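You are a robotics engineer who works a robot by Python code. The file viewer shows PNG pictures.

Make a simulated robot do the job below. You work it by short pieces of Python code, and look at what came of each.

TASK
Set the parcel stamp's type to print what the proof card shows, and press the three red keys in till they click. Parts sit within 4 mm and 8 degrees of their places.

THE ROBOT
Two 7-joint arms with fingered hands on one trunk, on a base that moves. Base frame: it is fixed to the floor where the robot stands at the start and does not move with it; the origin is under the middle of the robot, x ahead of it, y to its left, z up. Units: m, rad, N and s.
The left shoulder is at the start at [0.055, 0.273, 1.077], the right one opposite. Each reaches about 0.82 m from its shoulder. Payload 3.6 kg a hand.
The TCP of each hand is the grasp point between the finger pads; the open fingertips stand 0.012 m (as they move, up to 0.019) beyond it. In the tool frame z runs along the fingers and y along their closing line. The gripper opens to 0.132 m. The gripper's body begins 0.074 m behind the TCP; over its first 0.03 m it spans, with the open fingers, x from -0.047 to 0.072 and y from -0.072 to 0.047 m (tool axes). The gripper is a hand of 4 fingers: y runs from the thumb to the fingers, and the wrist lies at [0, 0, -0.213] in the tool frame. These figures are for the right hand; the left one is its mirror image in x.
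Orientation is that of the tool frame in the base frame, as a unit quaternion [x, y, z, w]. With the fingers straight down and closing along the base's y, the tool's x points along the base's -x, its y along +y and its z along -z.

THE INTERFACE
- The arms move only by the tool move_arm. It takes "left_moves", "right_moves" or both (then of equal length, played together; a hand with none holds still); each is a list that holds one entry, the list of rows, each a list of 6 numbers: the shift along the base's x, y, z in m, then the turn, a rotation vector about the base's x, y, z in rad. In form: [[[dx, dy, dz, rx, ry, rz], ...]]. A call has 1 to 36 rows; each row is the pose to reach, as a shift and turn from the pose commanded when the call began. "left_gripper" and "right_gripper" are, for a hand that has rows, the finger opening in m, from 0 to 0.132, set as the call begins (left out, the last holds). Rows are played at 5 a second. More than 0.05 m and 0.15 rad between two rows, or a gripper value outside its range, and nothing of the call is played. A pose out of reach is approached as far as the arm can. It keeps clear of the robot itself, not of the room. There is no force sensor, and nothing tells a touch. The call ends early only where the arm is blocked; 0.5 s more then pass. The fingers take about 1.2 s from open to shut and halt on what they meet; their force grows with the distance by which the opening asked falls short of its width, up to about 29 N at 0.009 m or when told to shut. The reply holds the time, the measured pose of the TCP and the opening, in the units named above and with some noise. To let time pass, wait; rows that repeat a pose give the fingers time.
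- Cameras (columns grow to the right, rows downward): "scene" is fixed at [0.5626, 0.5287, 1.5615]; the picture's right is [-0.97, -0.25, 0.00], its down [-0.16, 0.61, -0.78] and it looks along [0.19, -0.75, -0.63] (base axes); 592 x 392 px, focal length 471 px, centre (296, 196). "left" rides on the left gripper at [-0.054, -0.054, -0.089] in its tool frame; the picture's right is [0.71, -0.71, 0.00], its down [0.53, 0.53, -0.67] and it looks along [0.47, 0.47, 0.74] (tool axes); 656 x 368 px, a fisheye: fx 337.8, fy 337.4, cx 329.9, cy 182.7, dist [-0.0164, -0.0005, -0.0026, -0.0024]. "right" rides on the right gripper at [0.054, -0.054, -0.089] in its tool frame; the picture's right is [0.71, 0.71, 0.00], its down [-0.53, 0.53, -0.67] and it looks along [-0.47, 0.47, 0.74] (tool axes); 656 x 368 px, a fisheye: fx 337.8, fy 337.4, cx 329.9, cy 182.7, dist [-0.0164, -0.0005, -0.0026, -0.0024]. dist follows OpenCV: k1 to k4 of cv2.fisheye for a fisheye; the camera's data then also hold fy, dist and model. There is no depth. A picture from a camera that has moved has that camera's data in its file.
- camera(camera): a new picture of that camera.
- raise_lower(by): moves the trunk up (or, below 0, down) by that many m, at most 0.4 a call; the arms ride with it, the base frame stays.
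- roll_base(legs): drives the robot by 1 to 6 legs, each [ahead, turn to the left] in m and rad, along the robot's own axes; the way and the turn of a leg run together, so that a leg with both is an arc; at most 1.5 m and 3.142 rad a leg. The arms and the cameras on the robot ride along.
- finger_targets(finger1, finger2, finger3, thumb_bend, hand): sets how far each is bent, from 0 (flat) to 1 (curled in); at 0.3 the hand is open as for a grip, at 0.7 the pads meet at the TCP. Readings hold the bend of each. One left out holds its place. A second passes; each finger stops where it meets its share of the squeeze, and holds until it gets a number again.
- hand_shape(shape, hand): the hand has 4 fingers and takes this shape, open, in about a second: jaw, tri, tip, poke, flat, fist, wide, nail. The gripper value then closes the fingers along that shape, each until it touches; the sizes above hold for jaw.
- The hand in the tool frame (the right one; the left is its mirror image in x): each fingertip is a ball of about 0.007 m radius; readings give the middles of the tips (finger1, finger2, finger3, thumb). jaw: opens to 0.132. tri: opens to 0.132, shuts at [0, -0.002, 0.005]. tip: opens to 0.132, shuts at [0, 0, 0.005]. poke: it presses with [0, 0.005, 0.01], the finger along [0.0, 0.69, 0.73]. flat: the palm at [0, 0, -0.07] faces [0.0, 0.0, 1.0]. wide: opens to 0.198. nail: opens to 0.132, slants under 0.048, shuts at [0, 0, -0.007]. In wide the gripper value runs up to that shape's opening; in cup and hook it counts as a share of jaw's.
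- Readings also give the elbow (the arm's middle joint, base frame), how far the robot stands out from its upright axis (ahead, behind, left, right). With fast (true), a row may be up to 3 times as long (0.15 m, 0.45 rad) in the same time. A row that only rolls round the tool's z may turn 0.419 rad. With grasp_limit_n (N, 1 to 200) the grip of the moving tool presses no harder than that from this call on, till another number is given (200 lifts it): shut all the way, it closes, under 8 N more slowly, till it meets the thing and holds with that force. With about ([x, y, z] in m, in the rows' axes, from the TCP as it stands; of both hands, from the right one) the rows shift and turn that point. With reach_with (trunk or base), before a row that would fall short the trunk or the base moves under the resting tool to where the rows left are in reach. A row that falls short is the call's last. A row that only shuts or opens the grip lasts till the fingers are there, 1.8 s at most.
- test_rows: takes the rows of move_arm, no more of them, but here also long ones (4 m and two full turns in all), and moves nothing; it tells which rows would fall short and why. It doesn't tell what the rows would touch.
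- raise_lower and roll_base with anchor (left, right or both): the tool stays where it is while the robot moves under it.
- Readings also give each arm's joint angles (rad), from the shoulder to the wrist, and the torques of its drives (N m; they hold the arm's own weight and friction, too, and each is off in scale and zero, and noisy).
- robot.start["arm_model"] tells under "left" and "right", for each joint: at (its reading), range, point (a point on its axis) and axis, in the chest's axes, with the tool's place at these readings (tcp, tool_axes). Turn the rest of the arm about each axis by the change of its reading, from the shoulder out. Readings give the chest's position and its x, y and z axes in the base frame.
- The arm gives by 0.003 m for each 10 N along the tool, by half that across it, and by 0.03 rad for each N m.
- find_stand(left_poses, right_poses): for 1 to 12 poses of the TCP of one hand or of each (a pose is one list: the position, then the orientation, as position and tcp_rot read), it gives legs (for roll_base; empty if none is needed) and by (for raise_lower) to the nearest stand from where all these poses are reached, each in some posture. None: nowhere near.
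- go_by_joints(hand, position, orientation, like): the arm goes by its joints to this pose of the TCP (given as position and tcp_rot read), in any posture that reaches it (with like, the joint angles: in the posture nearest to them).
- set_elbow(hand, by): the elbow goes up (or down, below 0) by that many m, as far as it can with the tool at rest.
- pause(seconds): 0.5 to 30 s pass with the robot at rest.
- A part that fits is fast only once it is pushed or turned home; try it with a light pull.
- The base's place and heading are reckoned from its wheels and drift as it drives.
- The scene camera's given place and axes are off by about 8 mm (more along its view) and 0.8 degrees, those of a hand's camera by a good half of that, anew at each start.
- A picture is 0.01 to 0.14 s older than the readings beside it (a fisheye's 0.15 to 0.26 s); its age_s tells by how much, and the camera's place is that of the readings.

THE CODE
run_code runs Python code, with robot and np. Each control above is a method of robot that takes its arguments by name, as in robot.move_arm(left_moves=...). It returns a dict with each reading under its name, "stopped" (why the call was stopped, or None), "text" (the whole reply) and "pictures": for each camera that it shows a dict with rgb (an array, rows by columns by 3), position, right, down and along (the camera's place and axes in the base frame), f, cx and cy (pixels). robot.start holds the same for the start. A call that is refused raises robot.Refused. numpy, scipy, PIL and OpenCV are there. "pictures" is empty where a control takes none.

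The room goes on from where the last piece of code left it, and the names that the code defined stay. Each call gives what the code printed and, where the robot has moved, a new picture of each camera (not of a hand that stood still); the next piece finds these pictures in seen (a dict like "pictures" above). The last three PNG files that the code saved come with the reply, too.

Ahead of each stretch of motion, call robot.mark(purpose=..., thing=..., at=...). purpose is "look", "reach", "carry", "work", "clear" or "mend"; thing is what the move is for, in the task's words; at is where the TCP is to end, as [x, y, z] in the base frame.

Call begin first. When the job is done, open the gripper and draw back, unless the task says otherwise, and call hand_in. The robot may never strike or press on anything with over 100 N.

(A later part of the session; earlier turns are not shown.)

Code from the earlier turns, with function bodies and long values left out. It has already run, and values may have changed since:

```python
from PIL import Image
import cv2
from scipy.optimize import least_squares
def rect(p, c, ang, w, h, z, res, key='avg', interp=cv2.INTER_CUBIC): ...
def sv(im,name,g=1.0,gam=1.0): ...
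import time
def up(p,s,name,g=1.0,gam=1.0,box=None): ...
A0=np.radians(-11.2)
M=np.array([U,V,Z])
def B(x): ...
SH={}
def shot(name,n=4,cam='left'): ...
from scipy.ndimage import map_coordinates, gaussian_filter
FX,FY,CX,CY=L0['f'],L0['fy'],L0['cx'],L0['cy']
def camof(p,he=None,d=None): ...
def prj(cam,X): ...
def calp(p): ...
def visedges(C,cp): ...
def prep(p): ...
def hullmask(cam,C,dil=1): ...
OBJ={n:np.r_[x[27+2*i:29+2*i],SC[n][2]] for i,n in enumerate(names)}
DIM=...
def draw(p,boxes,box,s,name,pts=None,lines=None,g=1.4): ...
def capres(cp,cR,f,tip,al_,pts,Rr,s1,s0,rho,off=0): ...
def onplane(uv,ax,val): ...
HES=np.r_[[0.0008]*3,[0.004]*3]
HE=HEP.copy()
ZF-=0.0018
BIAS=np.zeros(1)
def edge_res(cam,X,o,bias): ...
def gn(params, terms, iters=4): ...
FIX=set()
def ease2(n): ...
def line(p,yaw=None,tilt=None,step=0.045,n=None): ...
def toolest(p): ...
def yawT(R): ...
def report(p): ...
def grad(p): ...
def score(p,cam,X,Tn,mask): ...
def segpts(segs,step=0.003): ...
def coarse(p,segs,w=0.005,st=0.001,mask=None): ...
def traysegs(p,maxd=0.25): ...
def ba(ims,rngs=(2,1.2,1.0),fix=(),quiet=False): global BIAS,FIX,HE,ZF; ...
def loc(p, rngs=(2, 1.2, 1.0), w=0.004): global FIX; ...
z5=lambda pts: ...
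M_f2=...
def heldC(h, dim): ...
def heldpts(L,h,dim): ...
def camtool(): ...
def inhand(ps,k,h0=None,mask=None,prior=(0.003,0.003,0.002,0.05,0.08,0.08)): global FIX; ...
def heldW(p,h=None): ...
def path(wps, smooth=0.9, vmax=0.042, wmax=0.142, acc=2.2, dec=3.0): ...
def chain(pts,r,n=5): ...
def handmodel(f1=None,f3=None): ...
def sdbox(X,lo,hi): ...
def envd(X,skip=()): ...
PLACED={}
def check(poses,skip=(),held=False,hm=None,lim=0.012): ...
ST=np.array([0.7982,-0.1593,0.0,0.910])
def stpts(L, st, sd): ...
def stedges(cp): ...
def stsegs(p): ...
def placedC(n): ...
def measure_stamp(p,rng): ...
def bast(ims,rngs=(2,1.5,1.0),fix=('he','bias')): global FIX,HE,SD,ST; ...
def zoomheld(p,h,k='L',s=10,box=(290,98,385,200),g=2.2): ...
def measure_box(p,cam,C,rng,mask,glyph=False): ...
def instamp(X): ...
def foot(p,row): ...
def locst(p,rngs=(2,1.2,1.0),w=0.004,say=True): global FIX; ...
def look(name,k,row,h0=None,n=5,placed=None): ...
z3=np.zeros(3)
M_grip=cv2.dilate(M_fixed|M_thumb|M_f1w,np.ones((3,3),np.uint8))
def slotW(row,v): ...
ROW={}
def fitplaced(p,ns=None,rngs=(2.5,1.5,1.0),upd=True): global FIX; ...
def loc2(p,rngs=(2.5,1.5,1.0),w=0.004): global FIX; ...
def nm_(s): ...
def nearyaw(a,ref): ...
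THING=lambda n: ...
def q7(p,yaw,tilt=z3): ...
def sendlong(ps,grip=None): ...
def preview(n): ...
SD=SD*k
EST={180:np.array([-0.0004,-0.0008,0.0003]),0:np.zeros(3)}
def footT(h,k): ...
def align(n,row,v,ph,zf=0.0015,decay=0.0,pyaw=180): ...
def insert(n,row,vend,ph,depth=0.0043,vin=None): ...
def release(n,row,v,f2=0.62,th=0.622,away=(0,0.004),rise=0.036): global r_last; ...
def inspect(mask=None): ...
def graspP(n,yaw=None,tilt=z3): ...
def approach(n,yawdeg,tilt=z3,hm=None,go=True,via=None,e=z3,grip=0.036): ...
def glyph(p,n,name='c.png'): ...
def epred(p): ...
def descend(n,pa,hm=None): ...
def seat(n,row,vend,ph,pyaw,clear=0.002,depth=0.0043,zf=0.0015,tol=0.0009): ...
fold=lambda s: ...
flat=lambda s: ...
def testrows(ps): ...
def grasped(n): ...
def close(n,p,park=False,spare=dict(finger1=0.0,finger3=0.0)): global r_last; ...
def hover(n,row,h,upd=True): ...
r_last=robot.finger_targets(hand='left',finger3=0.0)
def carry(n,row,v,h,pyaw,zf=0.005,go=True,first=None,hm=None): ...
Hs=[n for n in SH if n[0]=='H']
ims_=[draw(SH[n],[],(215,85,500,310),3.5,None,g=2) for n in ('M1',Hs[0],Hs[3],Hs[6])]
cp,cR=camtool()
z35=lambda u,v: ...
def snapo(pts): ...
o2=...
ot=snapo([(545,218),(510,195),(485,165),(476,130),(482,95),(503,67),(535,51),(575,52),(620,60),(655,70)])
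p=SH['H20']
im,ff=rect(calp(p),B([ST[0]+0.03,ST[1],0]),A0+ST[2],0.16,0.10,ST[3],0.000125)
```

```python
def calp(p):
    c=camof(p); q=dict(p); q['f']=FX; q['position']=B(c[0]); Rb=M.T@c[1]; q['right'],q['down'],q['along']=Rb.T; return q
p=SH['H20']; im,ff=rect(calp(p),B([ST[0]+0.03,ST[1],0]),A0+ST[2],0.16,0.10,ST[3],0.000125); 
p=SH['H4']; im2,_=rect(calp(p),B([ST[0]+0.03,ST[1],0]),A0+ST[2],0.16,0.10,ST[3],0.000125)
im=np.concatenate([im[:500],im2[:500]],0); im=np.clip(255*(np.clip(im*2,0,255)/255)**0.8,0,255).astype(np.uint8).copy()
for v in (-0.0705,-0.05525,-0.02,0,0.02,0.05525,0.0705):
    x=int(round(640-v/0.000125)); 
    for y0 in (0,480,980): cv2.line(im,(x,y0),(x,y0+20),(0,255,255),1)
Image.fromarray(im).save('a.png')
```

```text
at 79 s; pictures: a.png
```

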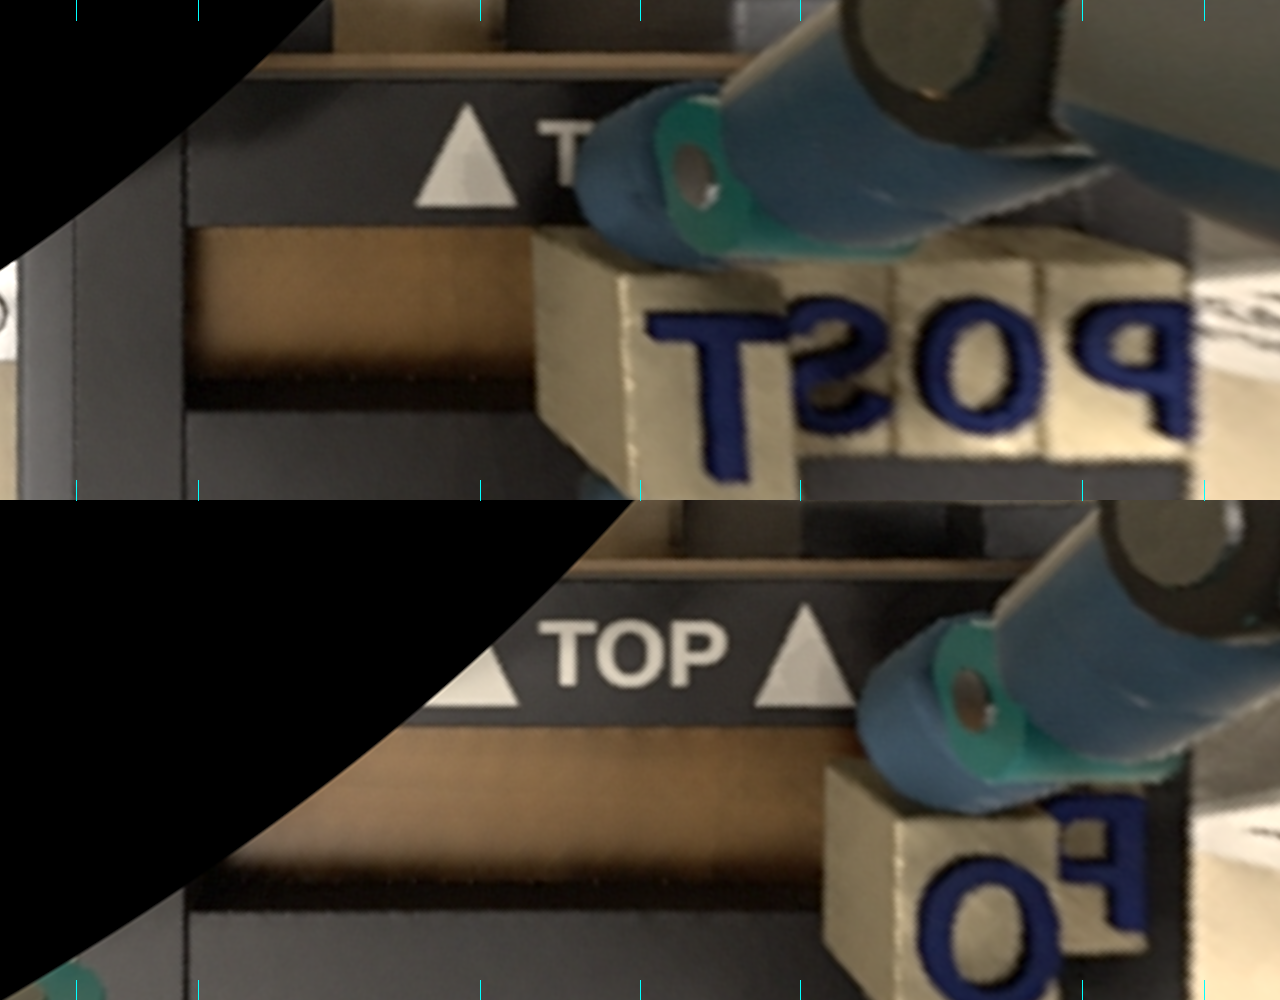

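```python
ST[1]+=0.0005; SD=np.r_[0.1115,SD[1:4],0.0699,0.06975,0.0541,0.0131,0.0211,0.0064]
def stpts(L,st,sd):
    if L.shape[1]==6: L=np.c_[L,np.zeros((len(L),4))]
    u=L[:,0]*sd[2]+L[:,1]*sd[1]+L[:,2]*sd[4]+L[:,6]*sd[6]+L[:,7]*sd[7]; v=L[:,3]*sd[0]+L[:,4]*sd[5]+L[:,8]*sd[8]+L[:,9]*sd[9]; z=-L[:,5]*sd[3]; c,s=np.cos(st[2]),np.sin(st[2])
    return np.stack([st[0]+c*u-s*v,st[1]+s*u+c*v,st[3]+z],1)
def stedges(cp):
    E=[]
    for a in (1,0,-1):
        uc=ST[0]+a*SD[2]
        for b in (-.5,.5):
            E.append(([a,b,0,-.5,0,0],[a,b,0,.5,0,0],'top'))
            w=(cp[0]-(uc+b*SD[1]))*(-np.sign(b))/(cp[2]-ST[3])
            if w>0.3: E.append(([a,b,0,-.45,0,1],[a,b,0,.45,0,1],'floor'))
            w=(cp[1]-(ST[1]+b*SD[0]))*(-np.sign(b))/(cp[2]-ST[3])
            if w>0.2 or w<-0.15: E.append(([a,-.5,0,b,0,0],[a,.5,0,b,0,0],'top'))
            if w>0.3: E.append(([a,-.3,0,b,0,1],[a,.3,0,b,0,1],'floor'))
    if cp[0]>ST[0]-0.05: E.append(([0,0,-1,0,-0.9,0],[0,0,-1,0,0.9,0],'out'))
    if cp[0]<ST[0]+0.05: E.append(([0,0,1,0,-0.9,0],[0,0,1,0,0.9,0],'out'))
    if cp[1]>ST[1]-0.03: E.append(([0,0,-0.7,0,-1,0],[0,0,0.7,0,-1,0],'out'))
    if cp[1]<ST[1]+0.03: E.append(([0,0,-0.7,0,1,0],[0,0,0.7,0,1,0],'out'))
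    E=[(a+[0]*4,b+[0]*4,k) for a,b,k in E]
    for s in (-1,1):
        v=[[0]*6+[1,0,s,-1],[0]*6+[1,0,s,1],[0]*6+[1,1,s,0]]
        E+=[(v[0],v[1],'tri'),(v[1],v[2],'tri'),(v[2],v[0],'tri')]
    return [(np.array(a,float),np.array(b,float),k) for a,b,k in E]
def stsegs(p):
    cam=camof(p); return [tuple(stpts(np.array([a,b]),ST,SD)) for a,b,k in stedges(cam[0])]
def placedmask(p,dil=2):
    cam=camof(p); m=np.zeros((368,656),np.uint8)
    for n in p.get('placed',[]):
        if n in PLACED:
            C=placedC(n).copy(); C[4:,2]+=0.0012; m|=hullmask(cam,C,dil)
    return m
def bast(ims,rngs=(2,1.5,1.0),fix=('he','bias')):
    global ST,SD,FIX,HE
    FIX=set(fix)
    for rng in rngs:
        P_={'he':HE.copy(),'st':ST.copy(),'sd':SD.copy()}; terms=[(('he',),lambda h,h0=HE.copy():(h-h0)/(HES/2),False),(('sd',),lambda x,x0=SD.copy():np.r_[(x-x0)/0.003,(x[2]-0.04)/1e-5],False)]
        for nm in ims:
            p=SH[nm]; P_['i'+nm]=p['d'].copy(); terms.append((('i'+nm,),lambda d:d/np.r_[[0.001]*3,[0.0015]*3],False)); o=measure_stamp(p,rng)
            terms.append((('he','i'+nm,'st','sd'),lambda he,d,st,sd,p=p,o=o:edge_res(camof(p,he,d),stpts(o[:,9:],st,sd),o,BIAS[0]),True))
        sd,rms,cnt=gn(P_,terms,3); ST,SD,HE=P_['st'],P_['sd'],P_['he']
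        for nm in ims: SH[nm]['d']=P_['i'+nm]
    print('rms',round(rms,2),cnt,'ST',ST,np.degrees(ST[2]),'SD',np.round(SD*1e3,2),'+-',np.round(sd['sd']*1e3,2),'he',HE[:3]*1e3,np.degrees(HE[3:]))
STI=['M1','M2','M3','M4','M5','H4','H5','H6','V7','H11','H12','H13','V14','H20','H21','H22','V24']
PV={n:instamp(PLACED[n][[0,1,3]])[1]+0.05575+0.0 for n in PLACED}
PV={'P':0.008,'O':0.0243,'S':0.0406,'T':0.0573}
t0=time.time(); bast(STI); print(time.time()-t0)
for n in PV: PLACED[n]=slotW(1,PV[n])
for nm in ('V14','V24'): print(nm); fitplaced(SH[nm])
def look(name,k,row,h0=None,n=5,placed=None):
    p=shot(name,n); p['d']=np.zeros(6); camof(p); p['placed']=list(PLACED); ct=camtool()
    p['mask']=M_grip|M_f2|hullmask(ct,heldC(h0,DIM[k]),6); p['d']=np.zeros(6); locst(p,(2,1.2),w=0.004,say=False)
    cam=camof(p); P_,R_=toolest(p); hc=heldC(h0,DIM[k]).mean(0)@R_.T+P_; occ=np.zeros((368,656),np.uint8)
    for m in PLACED:
        C=placedC(m).copy(); dlt=C.mean(0)-hc; ax=0 if abs(dlt[0])>0.02 else 1
        if dlt[ax]*(cam[0][ax]-hc[ax])>0: C[4:,2]+=0.0008; occ|=hullmask(cam,C,2)
    h=inhand(p,k,h0,M_grip|occ); p['mask']=M_grip|M_f2|hullmask(ct,heldC(h,DIM[k]),2)
    locst(p,(1.2,1.0),w=None); return (p,)+foot(p,row)
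def locst(p,rngs=(2,1.2,1.0),w=0.004,say=True):
    global FIX
    if w: p['d']=np.zeros(6); coarse(p,stsegs(p),w,mask=p['mask']|placedmask(p,4))
    FIX=set()
    for rng in rngs:
        o=measure_stamp(p,rng); X=stpts(o[:,9:],ST,SD); P_={'d':p['d'].copy()}
        sd,rms,cnt=gn(P_,[(('d',),lambda d:d/np.r_[[0.0015]*3,[0.002]*3],False),(('d',),lambda d:edge_res(camof(p,HE,d),X,o,BIAS[0]),True)],3); p['d']=P_['d']
    if say: print('loc rms',round(rms,2),cnt,'sd',np.round(sd['d'][:3]*1e3,2),end=' '); return report(p)
draw(SH['V24'],[],(150,0,500,260),4,'a.png',SH['V24']['so'][:,3:5],stsegs(SH['V24']),g=2);
```

```text
rms 0.13 4942 ST [ 0.7994 -0.1584 -0.0029  0.9122] -0.16625375795803318 SD [112.06  23.06  40.     7.87  69.99  69.83  54.47  12.8   21.08   6.21] +- [0.08 0.01 0.01 0.02 0.04 0.04 0.02 0.07 0.02 0.04] he [1.2252 7.8709 1.8002] [ 0.1736  0.5382 -0.6197]
12.177983045578003
V14
  T u,v,z [-0.02 57.58 -7.91] yaw 0.4 sd [0.41 0.5  1.41] rms 0.16 17
  S u,v,z [ 0.44 40.94 -7.46] yaw 0.7 sd [0.19 0.26 0.45] rms 0.2 35
  O u,v,z [-0.09 24.15 -8.35] yaw 0.8 sd [0.48 0.53 1.02] rms 0.31 23
  P u,v,z [-0.21  7.88 -7.93] yaw 1.7 sd [0.45 0.63 0.96] rms 0.19 21
V24
  T u,v,z [ 0.07 57.8  -8.5 ] yaw 0.1 sd [0.17 0.2  0.39] rms 0.27 54
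  S u,v,z [-0.21 40.47 -8.75] yaw 0.5 sd [0.35 0.44 0.73] rms 0.23 29
  O u,v,z [ 0.1  23.48 -7.75] yaw 1.1 sd [0.45 0.73 0.91] rms 0.1 14
  P u,v,z [-0.18  8.07 -7.69] yaw 0.4 sd [0.45 0.79 0.89] rms 0.23 19
at 79 s; pictures: a.png
```

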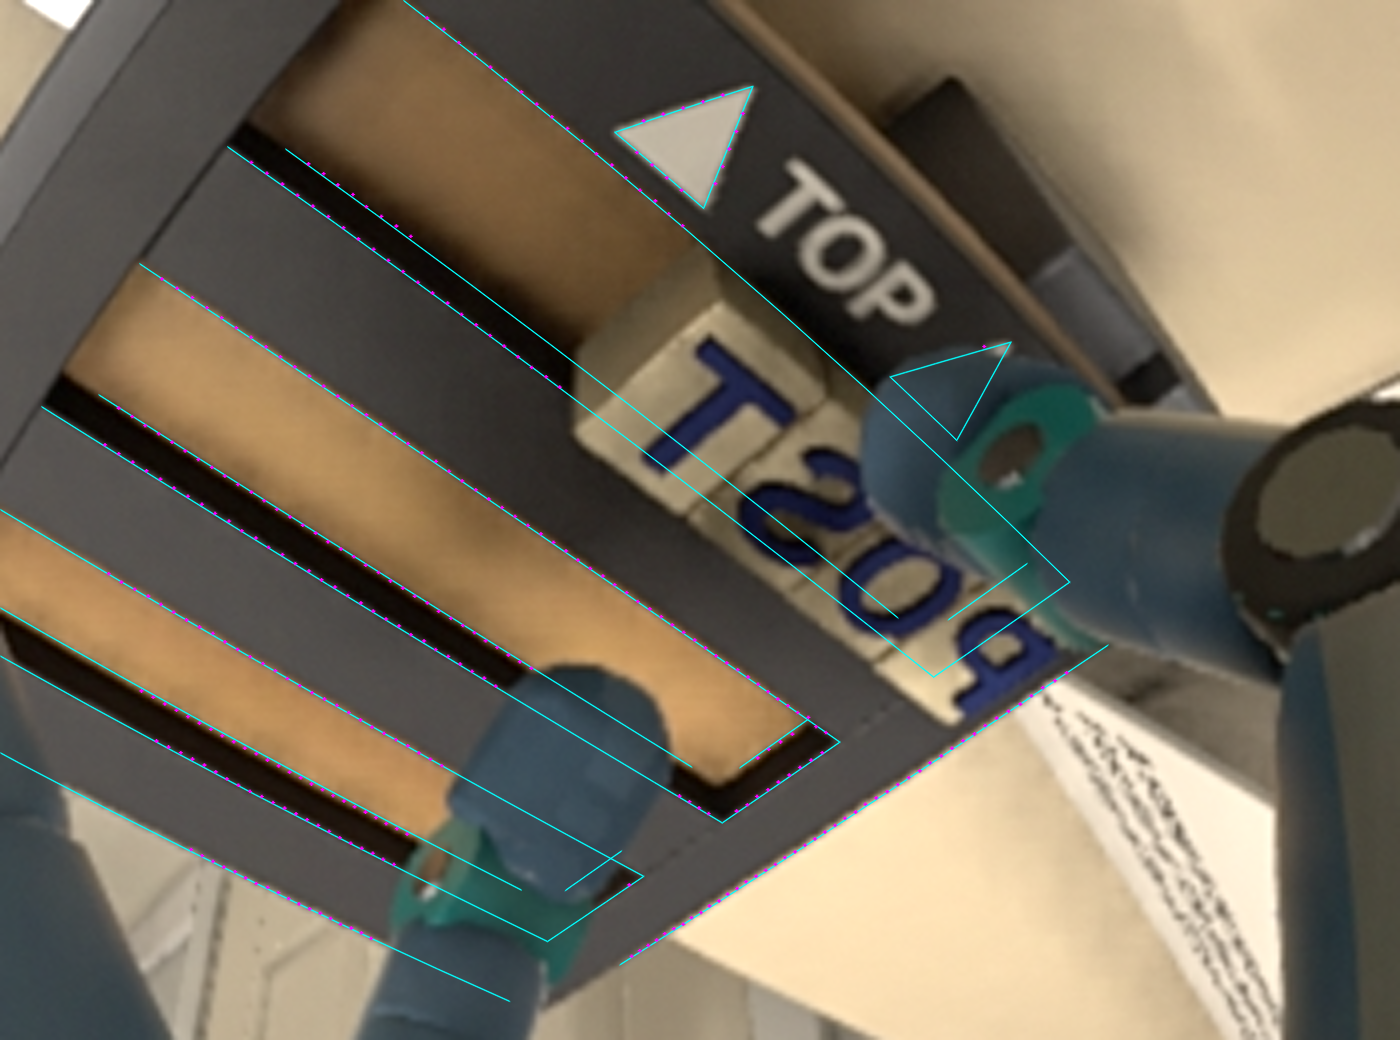

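```python
GD=0.0026
def e0(n):
    v=OBJ[n][1]; return np.array([-0.0005,min(0.004,0.0003+0.021*(v-0.02)),-0.0006-0.005*(v-0.02)])
def glyph(p,n,theta,name='c.png'):
    x=OBJ[n]; im,_=rect(calp(p),B([x[0],x[1],0]),A0+nearyaw(x[2],np.radians(theta)),0.03,0.034,ZF+DIM['L'][2]+0.0015,0.0001); sv(im,name,2.2,0.8)
def fetch(n,pickyaw,theta,tilt=z3,hm=None,via=None):
    pa=approach(n,pickyaw,tilt,hm,via=via,e=e0(n)); glyph(pa,n,theta); pd=descend(n,pa,hm); return close(n,pd,True)
h=fetch('Eb',153.5,153.5)
ph=carry('Eb',1,0.0785,h,0,zf=0.012)
```

```text
Eb yaw 155.8 q7 1.09
rows 12 near: {}
t 81.5 n 12 at [0.7623 0.1422 0.8608] err mm [ 1.2 -0.4 -1.9] deg [0.   0.   0.06] gap 0.0364 
loc rms 0.29 462 moved {}
vis-cmd [ 2.22  3.37 -2.68] [-0.02 -0.06 -0.05] | cam-cmd [ 0.9 -0.1  0.1] | tcp-cmd [ 1.2 -0.4 -1.9]
Eb [0.759  0.1457] -24.6 pts 92 bend [0.05, 0.59, 0.05, 0.59]
rows 4 near: {}
t 82.7 n 4 at [0.7598 0.142  0.8405] err mm [ 0.4  0.1 -3.1] deg [0.18 0.14 0.09] gap 0.0364 
loc rms 0.24 402 moved {}
vis-cmd [ 0.48  2.78 -2.35] [ 0.02  0.04 -0.04] | cam-cmd [-0.1 -0.7 -1.5] | tcp-cmd [ 0.4  0.1 -3.1]
Eb [0.7589 0.1457] -24.7 pts 91 bend [0.05, 0.59, 0.05, 0.59]
to go tool [-0.8  -0.31 -0.26] yaw -0.05
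tips [[-0.0979, -0.0006, -0.0109], [-0.0003, 0.0167, 0.0063], [0.0984, 0.0001, -0.0121], [0.0002, -0.0151, 0.0053]] fingers
in hand mm [-0.78  2.14  1.27] deg [0.84 0.46 0.53] sd [0.21 0.25 0.39 0.52 0.33 0.37] rms 0.16 69
rows 24 near: {}
t 89.1 n 24 at [ 0.8366 -0.137   0.9417] err mm [-0.7 -1.7 -1.1] deg [ 0.02 -0.16  0.01] gap 0.0854 
in hand mm [1.9  3.2  2.59] deg [-3.4  -6.45  3.47] sd [0.2  0.2  0.34 0.6  0.33 0.44] rms 0.26 48
loc rms 0.3 164 sd [0.05 0.08 0.06] vis-cmd [-1.53 -2.1   0.44] [-0.3  -0.36  0.1 ] | cam-cmd [ 1.  -1.3  1.1] | tcp-cmd [-0.7 -1.7 -1.1]
foot u,v,z mm [ 0.7  76.88 11.29] yaw -3.16 lean u,v [-3.56  6.82]
  S u,v,z [-0.31 40.67 -6.73] yaw 0.9 sd [0.15 0.06 0.3 ] rms 0.34 63
  T u,v,z [-0.09 57.07 -7.01] yaw -1.1 sd [0.25 0.17 0.47] rms 0.29 50
at 89 s; pictures: scene, left, c.png, b.png, a.png
```

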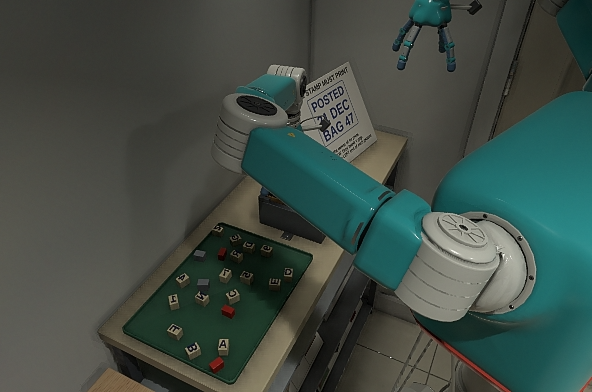

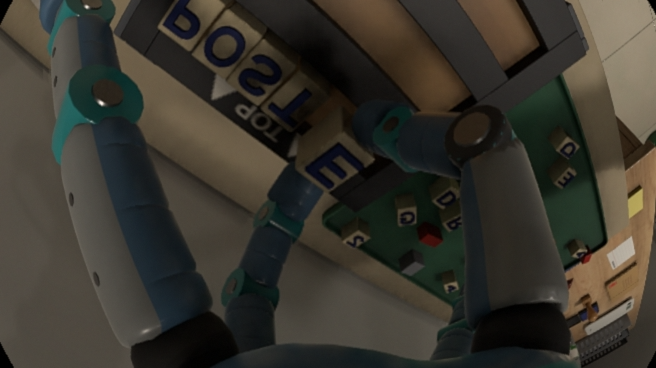

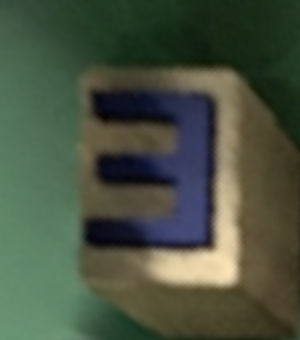

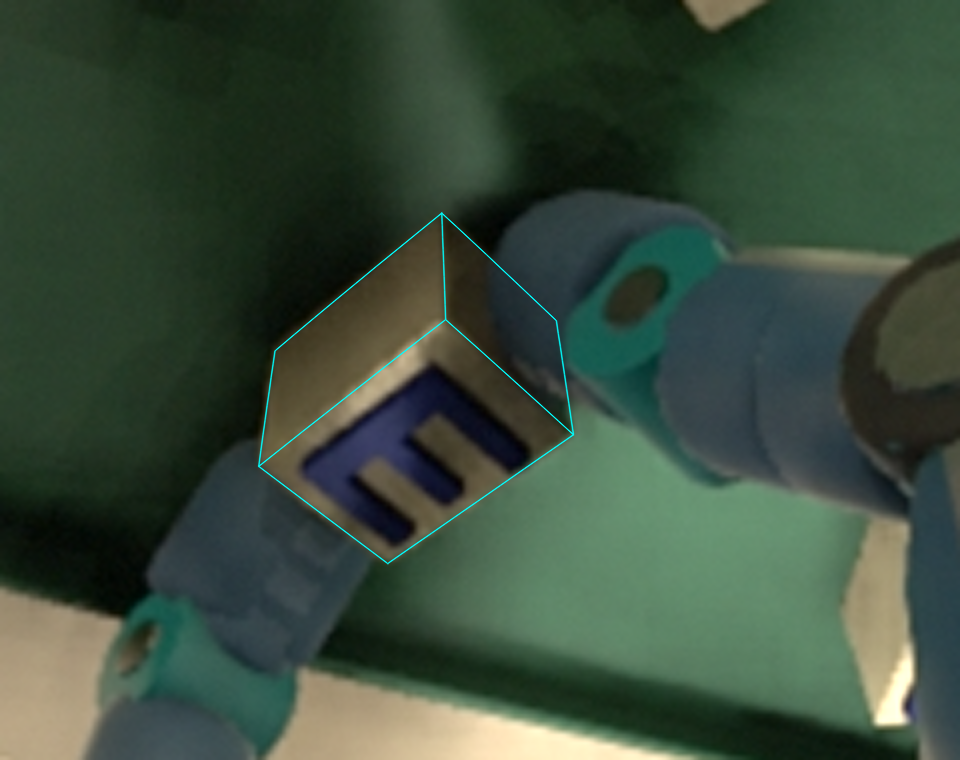

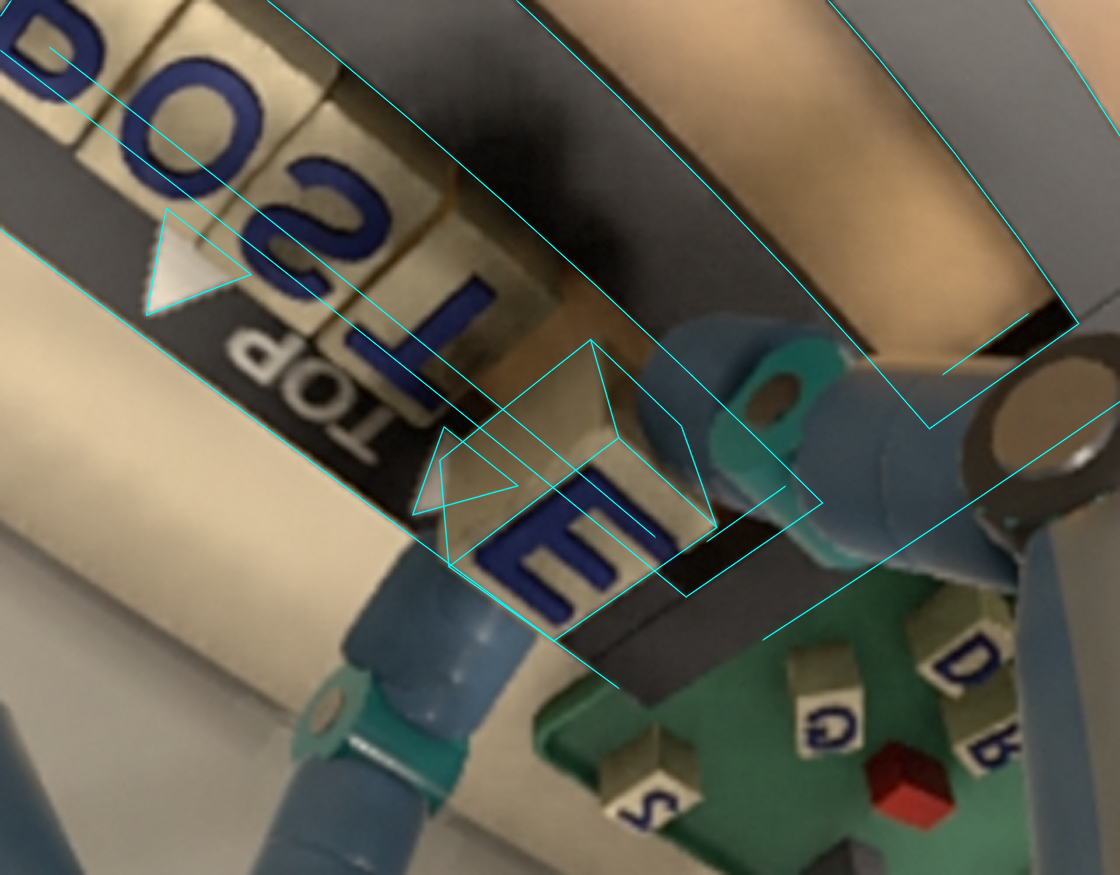

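```python
hG=h.copy(); pG=SH[[n for n in SH if n[0]=='G'][-1]]
Image.fromarray(np.concatenate([zoomheld(pG,hG,s=8),zoomheld(ph,hG,s=8)],1)).save('b.png')
draw(ph,[placedC(n) for n in PLACED],(100,0,600,240),3,'a.png',ph['so'][:,3:5],stsegs(ph),g=2);
```

```text
at 89 s; pictures: b.png, a.png
```

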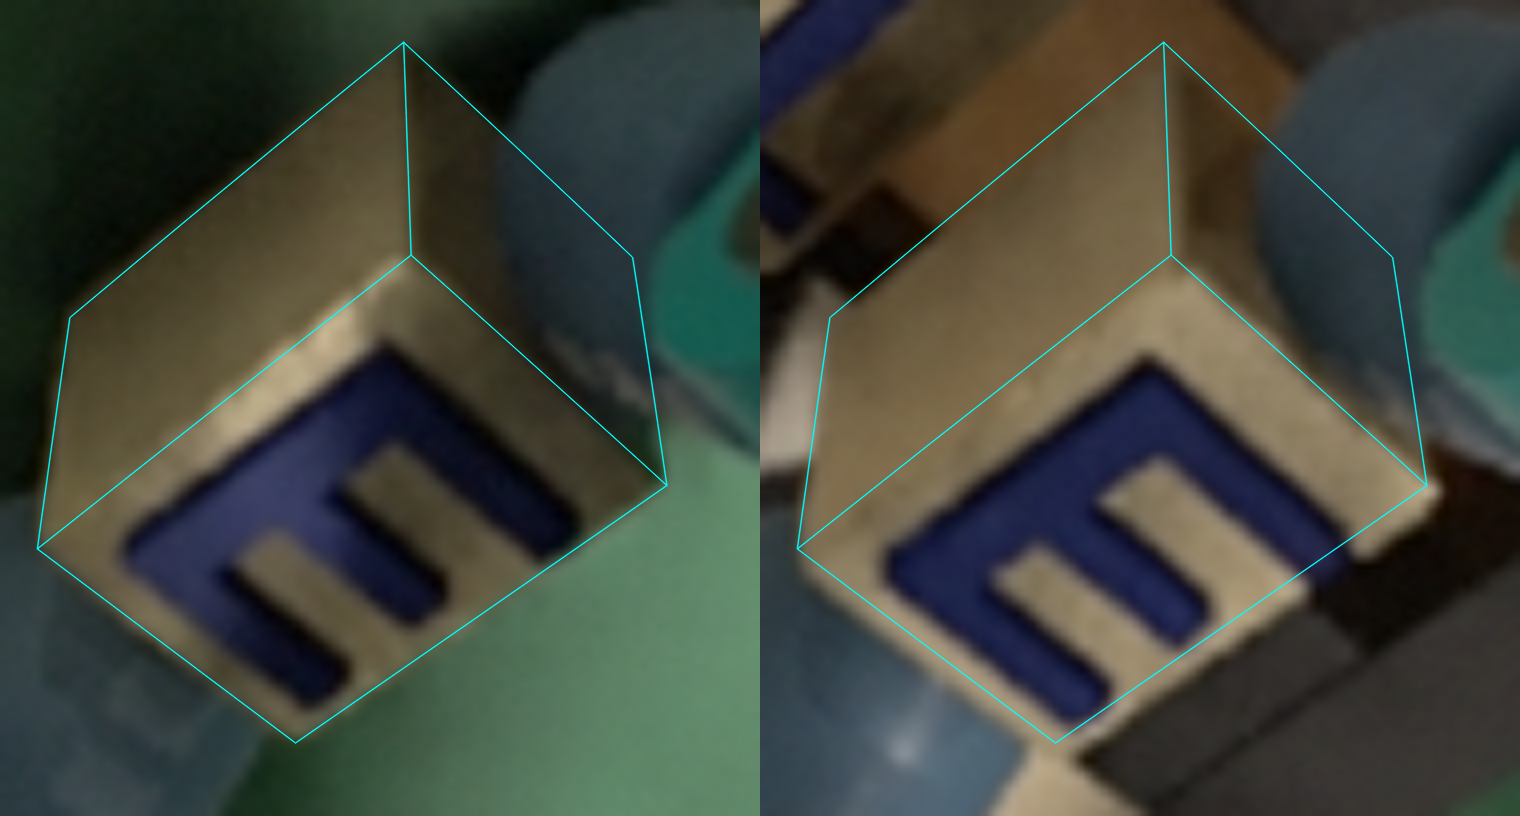

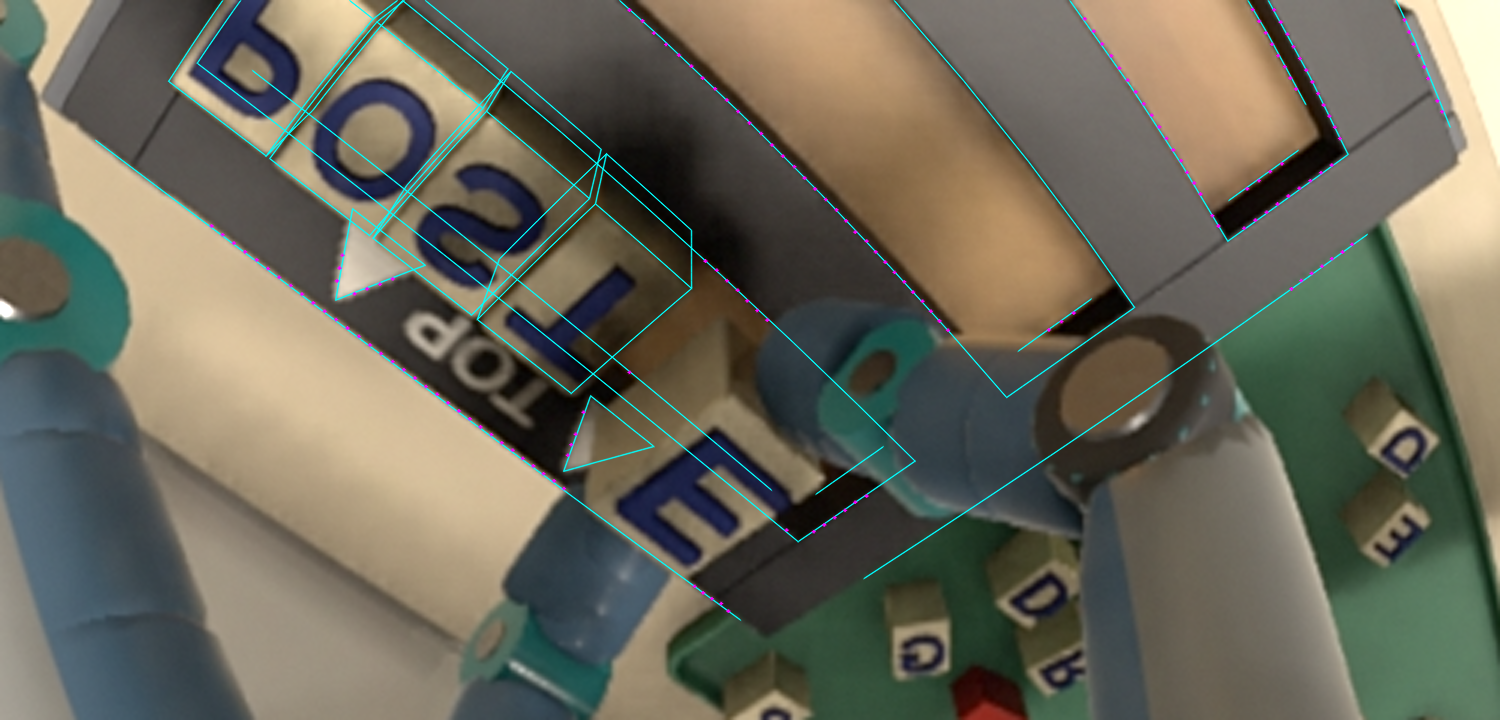

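```python
def glyphmask(p,cam,C,dil=3):
    a=p['avg']; blue=(a[...,2]>a[...,0]*1.12+2)&(a[...,2]>a[...,1]*1.15+1); G=np.array([C[4:].mean(0)+(C[4]-C[5])*s*0.44+(C[4]-C[7])*t*0.5+(C[4]-C[0])/np.linalg.norm(C[4]-C[0])*h for s in(-1,1) for t in(-1,1) for h in(0,0.002)])
    m=(blue&(hullmask(cam,G,2)>0)).astype(np.uint8); return cv2.dilate(m,cv2.getStructuringElement(cv2.MORPH_ELLIPSE,(2*dil+1,)*2))
def inhand(ps,k,h0=None,mask=None,prior=(0.002,0.002,0.002,0.05,0.04,0.03),wide=0.003):
    global FIX
    p=ps; mask=M_grip if mask is None else mask
    cam=camtool(); dim=DIM[k]; h=np.array([0,0,0.0015,0,0,0.]) if h0 is None else h0.copy(); hp=h.copy(); FIX=set(); best=None
    gm=glyphmask(p,cam,heldC(h,dim)) if k=='L' else 0*mask; mask=mask|gm
    a=np.arange(-wide,wide+1e-6,0.0003); G=np.stack(np.meshgrid(a,a,[-0.001,0,0.001]),-1).reshape(-1,3)
    for rx in (-0.07,0,0.07):
      for ry in (-0.04,0,0.04):
        h1=h+[0,0,0,rx,ry,0]; C=heldC(h1,dim); X,Tn=segpts([(C[a_],C[b_]) for a_,b_ in visedges(C,cam[0])],0.0015)
        uv=np.round(prj(cam,X)).astype(int); keep=(mask&~gm)[uv[:,1],uv[:,0]]==0; X,Tn=X[keep],Tn[keep]
        sc=score(p,cam,X[None]+G[:,None],Tn[None],mask)*(1-0.02*np.sum((G/0.003)**2,1)-0.01*(rx!=0)-0.01*(ry!=0)); j=np.argmax(sc)
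        if best is None or sc[j]>best[0]: best=(sc[j],h1+np.r_[G[j],0,0,0])
    h=best[1]
    for rng in (2.0,1.3,1.0):
        o=np.array(measure_box(p,cam,heldC(h,dim),rng,mask,False)); o=o[gm[np.round(o[:,4]).astype(int),np.round(o[:,3]).astype(int)]==0]; P_={'h':h}
        sd,rms,cnt=gn(P_,[(('h',),lambda x:(x-hp)/prior,False),(('h',),lambda x:edge_res(cam,heldpts(o[:,:3],x,dim),o,BIAS[0]),True)],4); h=P_['h']
    print('in hand mm',np.round(h[:3]*1e3,2),'deg',np.round(np.degrees(h[3:]),2),'sd',np.round(sd['h']*([1e3]*3+[57]*3),2),'rms',round(rms,2),cnt)
    p['ho']=o; p['h']=h; p['hk']=k; return h
for nm,h0 in (('M2',np.array([0,0.002,0.001,0,0,0])),('H5',np.array([0,0.002,0.001,0,0,0])),('H12',np.array([0,0.002,0.001,0,0,0])),('H21',np.array([0,0.002,0.001,0,-0.1,0]))): inhand(SH[nm],'L',h0)
h=inhand(ph,'L',np.r_[hG[:3],0,0,0])
def stres(p):
    o=p['so']; r_=edge_res(camof(p),stpts(o[:,9:],ST,SD),o,BIAS[0])*0.4/np.maximum(o[:,7],1e-3); key=[]
    for L in o[:,9:]:
        key.append(('tri',L[8]) if L[6] else ('outu',L[2]) if abs(L[2])==1 else ('outv',L[4]) if abs(L[4])==1 else ('side',L[0],L[1],L[5]) if abs(L[1])==.5 else ('end',L[0],L[3],L[5]))
    for k in sorted(set(key),key=str): 
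        m=np.array([x==k for x in key]); print([str(x) for x in k],m.sum(),round(r_[m].mean(),2),round(r_[m].std(),2))
stres(ph)
Image.fromarray(zoomheld(ph,h,s=8)).save('b.png')
```

```text
in hand mm [0.25 2.35 1.11] deg [0.14 0.32 0.01] sd [0.2  0.18 0.32 0.39 0.37 0.26] rms 0.18 65
in hand mm [0.44 1.18 0.53] deg [0.52 0.57 0.06] sd [0.18 0.18 0.31 0.48 0.31 0.26] rms 0.2 65
in hand mm [-1.8   1.37  1.17] deg [-0.12  0.72  0.54] sd [0.16 0.17 0.28 0.37 0.28 0.26] rms 0.25 73
in hand mm [0.45 0.03 0.53] deg [-5.63 -5.02 -0.36] sd [0.18 0.18 0.29 0.49 0.32 0.29] rms 0.23 68
in hand mm [-1.12  1.46 -0.54] deg [-0.44  0.63  1.07] sd [0.21 0.18 0.3  0.42 0.41 0.3 ] rms 0.18 65
['end', '-1.0', '0.5', '0.0'] 9 0.05 0.04
['end', '-1.0', '0.5', '1.0'] 4 -0.02 0.08
['end', '0.0', '0.5', '1.0'] 3 -0.06 0.03
['end', '1.0', '0.5', '0.0'] 6 0.52 0.15
['outu', '-1.0'] 8 -0.64 0.16
['outu', '1.0'] 38 0.11 0.15
['outv', '1.0'] 7 -0.25 0.13
['side', '-1.0', '-0.5', '0.0'] 12 0.23 0.08
['side', '-1.0', '-0.5', '1.0'] 8 -0.78 0.06
['side', '-1.0', '0.5', '0.0'] 18 0.34 0.32
['side', '0.0', '0.5', '0.0'] 31 -0.26 0.18
['side', '1.0', '-0.5', '0.0'] 7 -0.47 0.17
['side', '1.0', '0.5', '0.0'] 1 0.21 0.0
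['side', '1.0', '0.5', '1.0'] 1 0.08 0.0
['tri', '-1.0'] 7 0.24 0.12
['tri', '1.0'] 4 0.17 0.1
at 89 s; pictures: b.png
```

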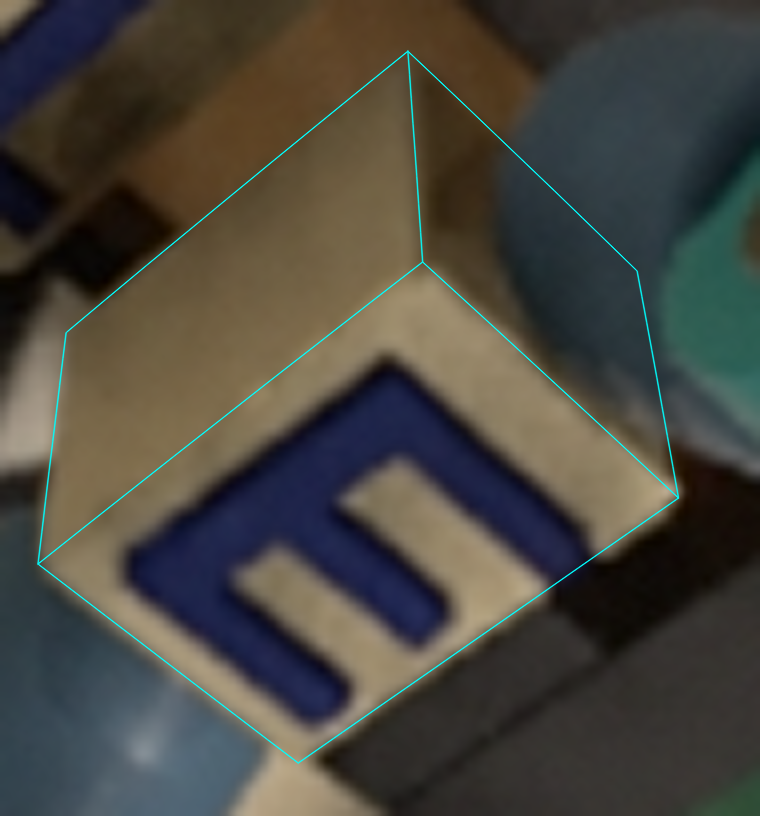

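```python
def maxdepth(ph):
    tips=np.array(r_last['left_fingertips'])[[1,3]]; return footT(ph['h'],ph['hk'])[2]-(tips[:,2].max()+0.0080)
def seat(n,row,vend,ph,pyaw,clear=0.002,depth=0.0043,zf=0.0015,tol=0.0009):
    for it in range(4):
        if ph['f'][2]<0.003 and abs(ph['f'][0])<tol and abs(ph['f'][1]-vend-clear)<max(0.0008,clear*0.6): break
        if it==3: print('NOT ALIGNED'); return ph,False
        ph=align(n,row,vend+clear,ph,zf,decay=0.3 if it==0 else 0,pyaw=pyaw)
    depth=float(np.clip(maxdepth(ph)-0.0003,0.0015,depth)); print('depth',round(depth*1e3,1))
    h0=ph['h']; ph=insert(n,row,vend,ph,depth)
    ok=ph['f'][2]<min(-0.0008,-depth+0.0016) and abs(ph['f'][0])<0.0013 and np.abs(ph['h'][3:]-h0[3:]).max()<0.06; print('IN' if ok else 'CHECK'); return ph,ok
ph['f'],ph['yw'],ph['ax']=foot(ph,1)
EST[0]=np.array([-0.0008,-0.0012,0.0003])
ph,ok=seat('Eb',1,0.0727,ph,0,clear=0.0028); Image.fromarray(zoomheld(ph,ph['h'],s=6)).save('b.png')
```

```text
foot u,v,z mm [-1.89 76.03 14.26] yaw -0.97 lean u,v [-0.81 -0.34]
t 90.0 n 3 at [ 0.8395 -0.1362  0.9305] err mm [ 0.4 -0.1  0.5] deg [0.07 0.09 0.  ] gap 0.0854 
in hand mm [-1.11  1.46 -0.53] deg [-0.6   0.08  1.18] sd [0.2  0.19 0.33 0.47 0.56 0.35] rms 0.21 54
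loc rms 0.33 167 sd [0.05 0.06 0.05] vis-cmd [-2.48 -2.5   2.31] [-0.04 -0.11 -0.11] | cam-cmd [0.1 0.2 0.4] | tcp-cmd [ 0.4 -0.1  0.5]
foot u,v,z mm [-1.17 74.78  3.4 ] yaw -0.32 lean u,v [-0.72 -0.05]
  S u,v,z [-0.14 40.72 -7.02] yaw 1.2 sd [0.14 0.06 0.26] rms 0.35 66
  T u,v,z [ 0.66 58.28 -8.27] yaw -0.3 sd [0.18 0.11 0.33] rms 0.29 45
t 90.7 n 3 at [ 0.8389 -0.1354  0.9284] err mm [-1.3 -0.   0.3] deg [-0.09  0.07  0.1 ] gap 0.0854 
in hand mm [-1.02  1.51 -0.43] deg [-0.68 -0.1   1.36] sd [0.21 0.2  0.34 0.48 0.54 0.32] rms 0.19 60
loc rms 0.26 155 sd [0.05 0.06 0.05] vis-cmd [-2.68 -2.58  1.74] [ 0.12  0.2  -0.07] | cam-cmd [0.1 0.7 1.4] | tcp-cmd [-1.3 -0.   0.3]
foot u,v,z mm [-0.23 75.52  0.82] yaw -0.14 lean u,v [-0.49 -0.02]
  S u,v,z [ 0.12 40.53 -7.  ] yaw 0.9 sd [0.13 0.06 0.26] rms 0.3 60
  T u,v,z [ 0.95 58.26 -8.47] yaw -0.5 sd [0.18 0.11 0.33] rms 0.26 42
depth 3.0
t 92.0 n 4 at [ 0.8397 -0.1387  0.9249] err mm [-0.7 -0.5  0.6] deg [0. 0. 0.] gap 0.0859 
in hand mm [-0.91  1.68 -0.52] deg [-0.47 -0.15  1.41] sd [0.29 0.27 0.48 0.59 0.53 0.35] rms 0.17 48
loc rms 0.33 183 sd [0.03 0.06 0.04] vis-cmd [-2.3  -1.72  0.61] [-0.18 -0.24 -0.1 ] | cam-cmd [ 0.1 -0.3  2.4] | tcp-cmd [-0.7 -0.5  0.6]
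foot u,v,z mm [ 0.63 73.57 -4.07] yaw -0.12 lean u,v [-0.71  0.33]
  S u,v,z [-0.4  40.64 -6.8 ] yaw 0.6 sd [0.13 0.07 0.23] rms 0.29 63
  T u,v,z [-0.14 57.6  -7.18] yaw 0.3 sd [0.21 0.13 0.37] rms 0.17 35
IN
at 92 s; pictures: scene, left, a.png, b.png
```

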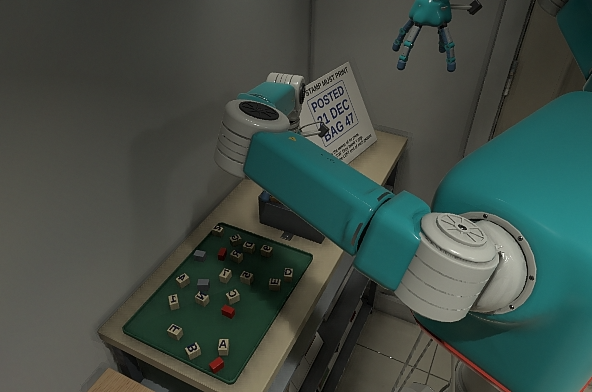

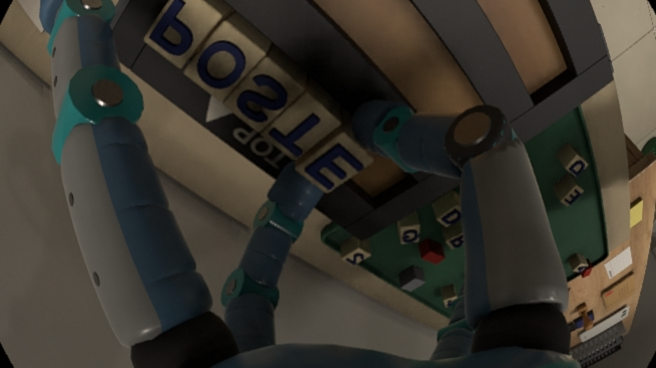

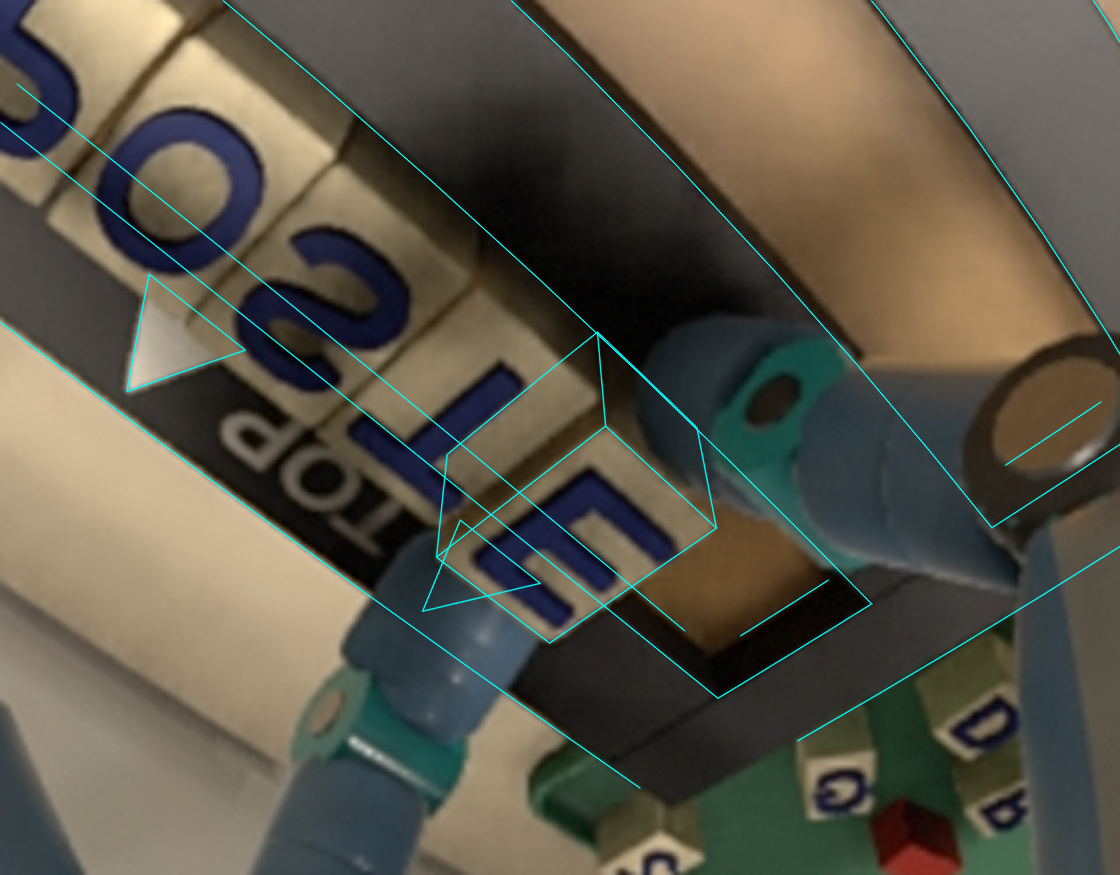

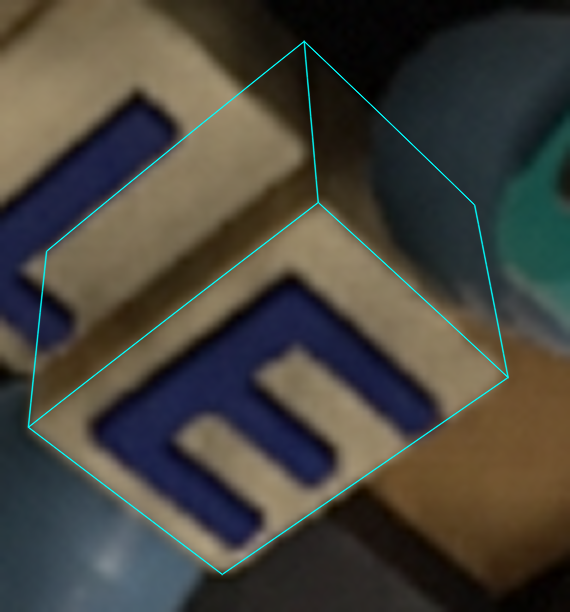

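```python
EST[0]=np.array([-0.0023,-0.002,0.001])
def good(pv,n,tolz=0.0016):
    x=pv['fit'].get(n); assert x is not None,'not seen'
    assert abs(x[3]-(ST[3]-SD[3]))<tolz and abs(x[2]-ST[2])<0.06,'not seated'
    v=instamp(x[[0,1,3]])[1]+SD[0]/2; PV[n]=v; PLACED[n]=slotW(ROW[n],v); return v
pv=release('Eb',1,0.0735,away=(0,0.0)); print(good(pv,'Eb'))
import shutil; shutil.copy('a.png','v.png')
h=fetch('Db',110.6,110.6)
ph=carry('Db',1,0.0945,h,0,zf=0.009)
Image.open('v.png').resize((980,728)).save('b.png')
```

```text
tips [0.0001, 0.0198, 0.0073] [-0.0003, -0.0187, 0.0063]
t 94.6 n 4 at [ 0.8395 -0.138   0.9597] err mm [-1.   0.3 -0.6] deg [-0.02  0.16 -0.09] gap 0.0865 
loc rms 0.21 169 sd [0.1  0.09 0.07] vis-cmd [-0.45 -1.55  0.28] [0.06 0.11 0.06] | cam-cmd [1.1 0.7 0.1] | tcp-cmd [-1.   0.3 -0.6]
  O u,v,z [-0.07 24.15 -6.76] yaw -1.0 sd [0.17 0.05 0.42] rms 0.41 46
  P u,v,z [ 0.44  8.   -8.71] yaw 0.5 sd [0.44 0.15 1.01] rms 0.3 19
  S u,v,z [ 0.17 40.24 -7.26] yaw 1.1 sd [0.14 0.08 0.38] rms 0.26 59
  T u,v,z [-0.11 57.44 -6.92] yaw 1.5 sd [0.18 0.15 0.46] rms 0.31 56
  Eb u,v,z [ 0.43 74.24 -9.47] yaw 1.6 sd [0.29 0.34 0.72] rms 0.36 35
0.07423933823010596
Db yaw 110.7 q7 0.54
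rows 18 near: {}
t 98.6 n 18 at [0.7413 0.0458 0.8619] err mm [-0.3  0.1 -0.3] deg [0.22 0.06 0.02] gap 0.0346 
loc rms 0.21 349 moved {'Db': [-0.5, -0.8, 0.1]}
vis-cmd [ 0.21  0.85 -1.3 ] [0.22 0.15 0.09] | cam-cmd [-0.3 -0.   0.7] | tcp-cmd [-0.3  0.1 -0.3]
Db [0.7398 0.0471] 110.8 pts 92 bend [0.04, 0.59, 0.05, 0.59]
rows 4 near: {}
t 99.9 n 4 at [0.7406 0.0447 0.842 ] err mm [-0.2 -0.3 -1.1] deg [ 0.22  0.06 -0.05] gap 0.0346 
loc rms 0.24 373 moved {'C': [-0.3, -0.9, 0.2]}
vis-cmd [ 0.6   1.2  -0.93] [ 0.2   0.15 -0.08] | cam-cmd [-0.6 -0.2 -0.2] | tcp-cmd [-0.2 -0.3 -1.1]
Db [0.7396 0.0472] 110.7 pts 95 bend [0.04, 0.59, 0.05, 0.59]
to go tool [1.07 0.   0.71] yaw 0.02
tips [[-0.0981, 0.0, -0.0113], [-0.0004, 0.017, 0.0063], [0.0993, -0.0003, -0.0122], [-0.0002, -0.0151, 0.0045]] fingers
in hand mm [1.31 2.67 2.11] deg [-2.54 -0.89  0.46] sd [0.21 0.19 0.32 0.53 0.43 0.35] rms 0.23 78
rows 18 near: {'Ea': ('f2', 0, 5.7)}
t 104.8 n 18 at [ 0.837  -0.1193  0.9407] err mm [-1.9 -0.3  1.1] deg [0.   0.   0.08] gap 0.0857 
in hand mm [0.58 2.49 1.81] deg [ 0.76 -0.03  0.23] sd [0.23 0.2  0.34 0.4  0.43 0.31] rms 0.18 64
loc rms 0.23 150 sd [0.05 0.08 0.06] vis-cmd [-1.72 -2.81  3.61] [ 0.01 -0.26 -0.05] | cam-cmd [-0.   0.3  1.5] | tcp-cmd [-1.9 -0.3  1.1]
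foot u,v,z mm [ 0.02 93.23 11.92] yaw -0.29 lean u,v [0.51 0.01]
  T u,v,z [-0.37 57.54 -7.02] yaw 0.9 sd [0.15 0.06 0.3 ] rms 0.3 61
  Eb u,v,z [ 0.27 74.13 -8.81] yaw -0.0 sd [0.39 0.24 0.72] rms 0.23 27
at 105 s; pictures: scene, left, c.png, a.png, b.png
```

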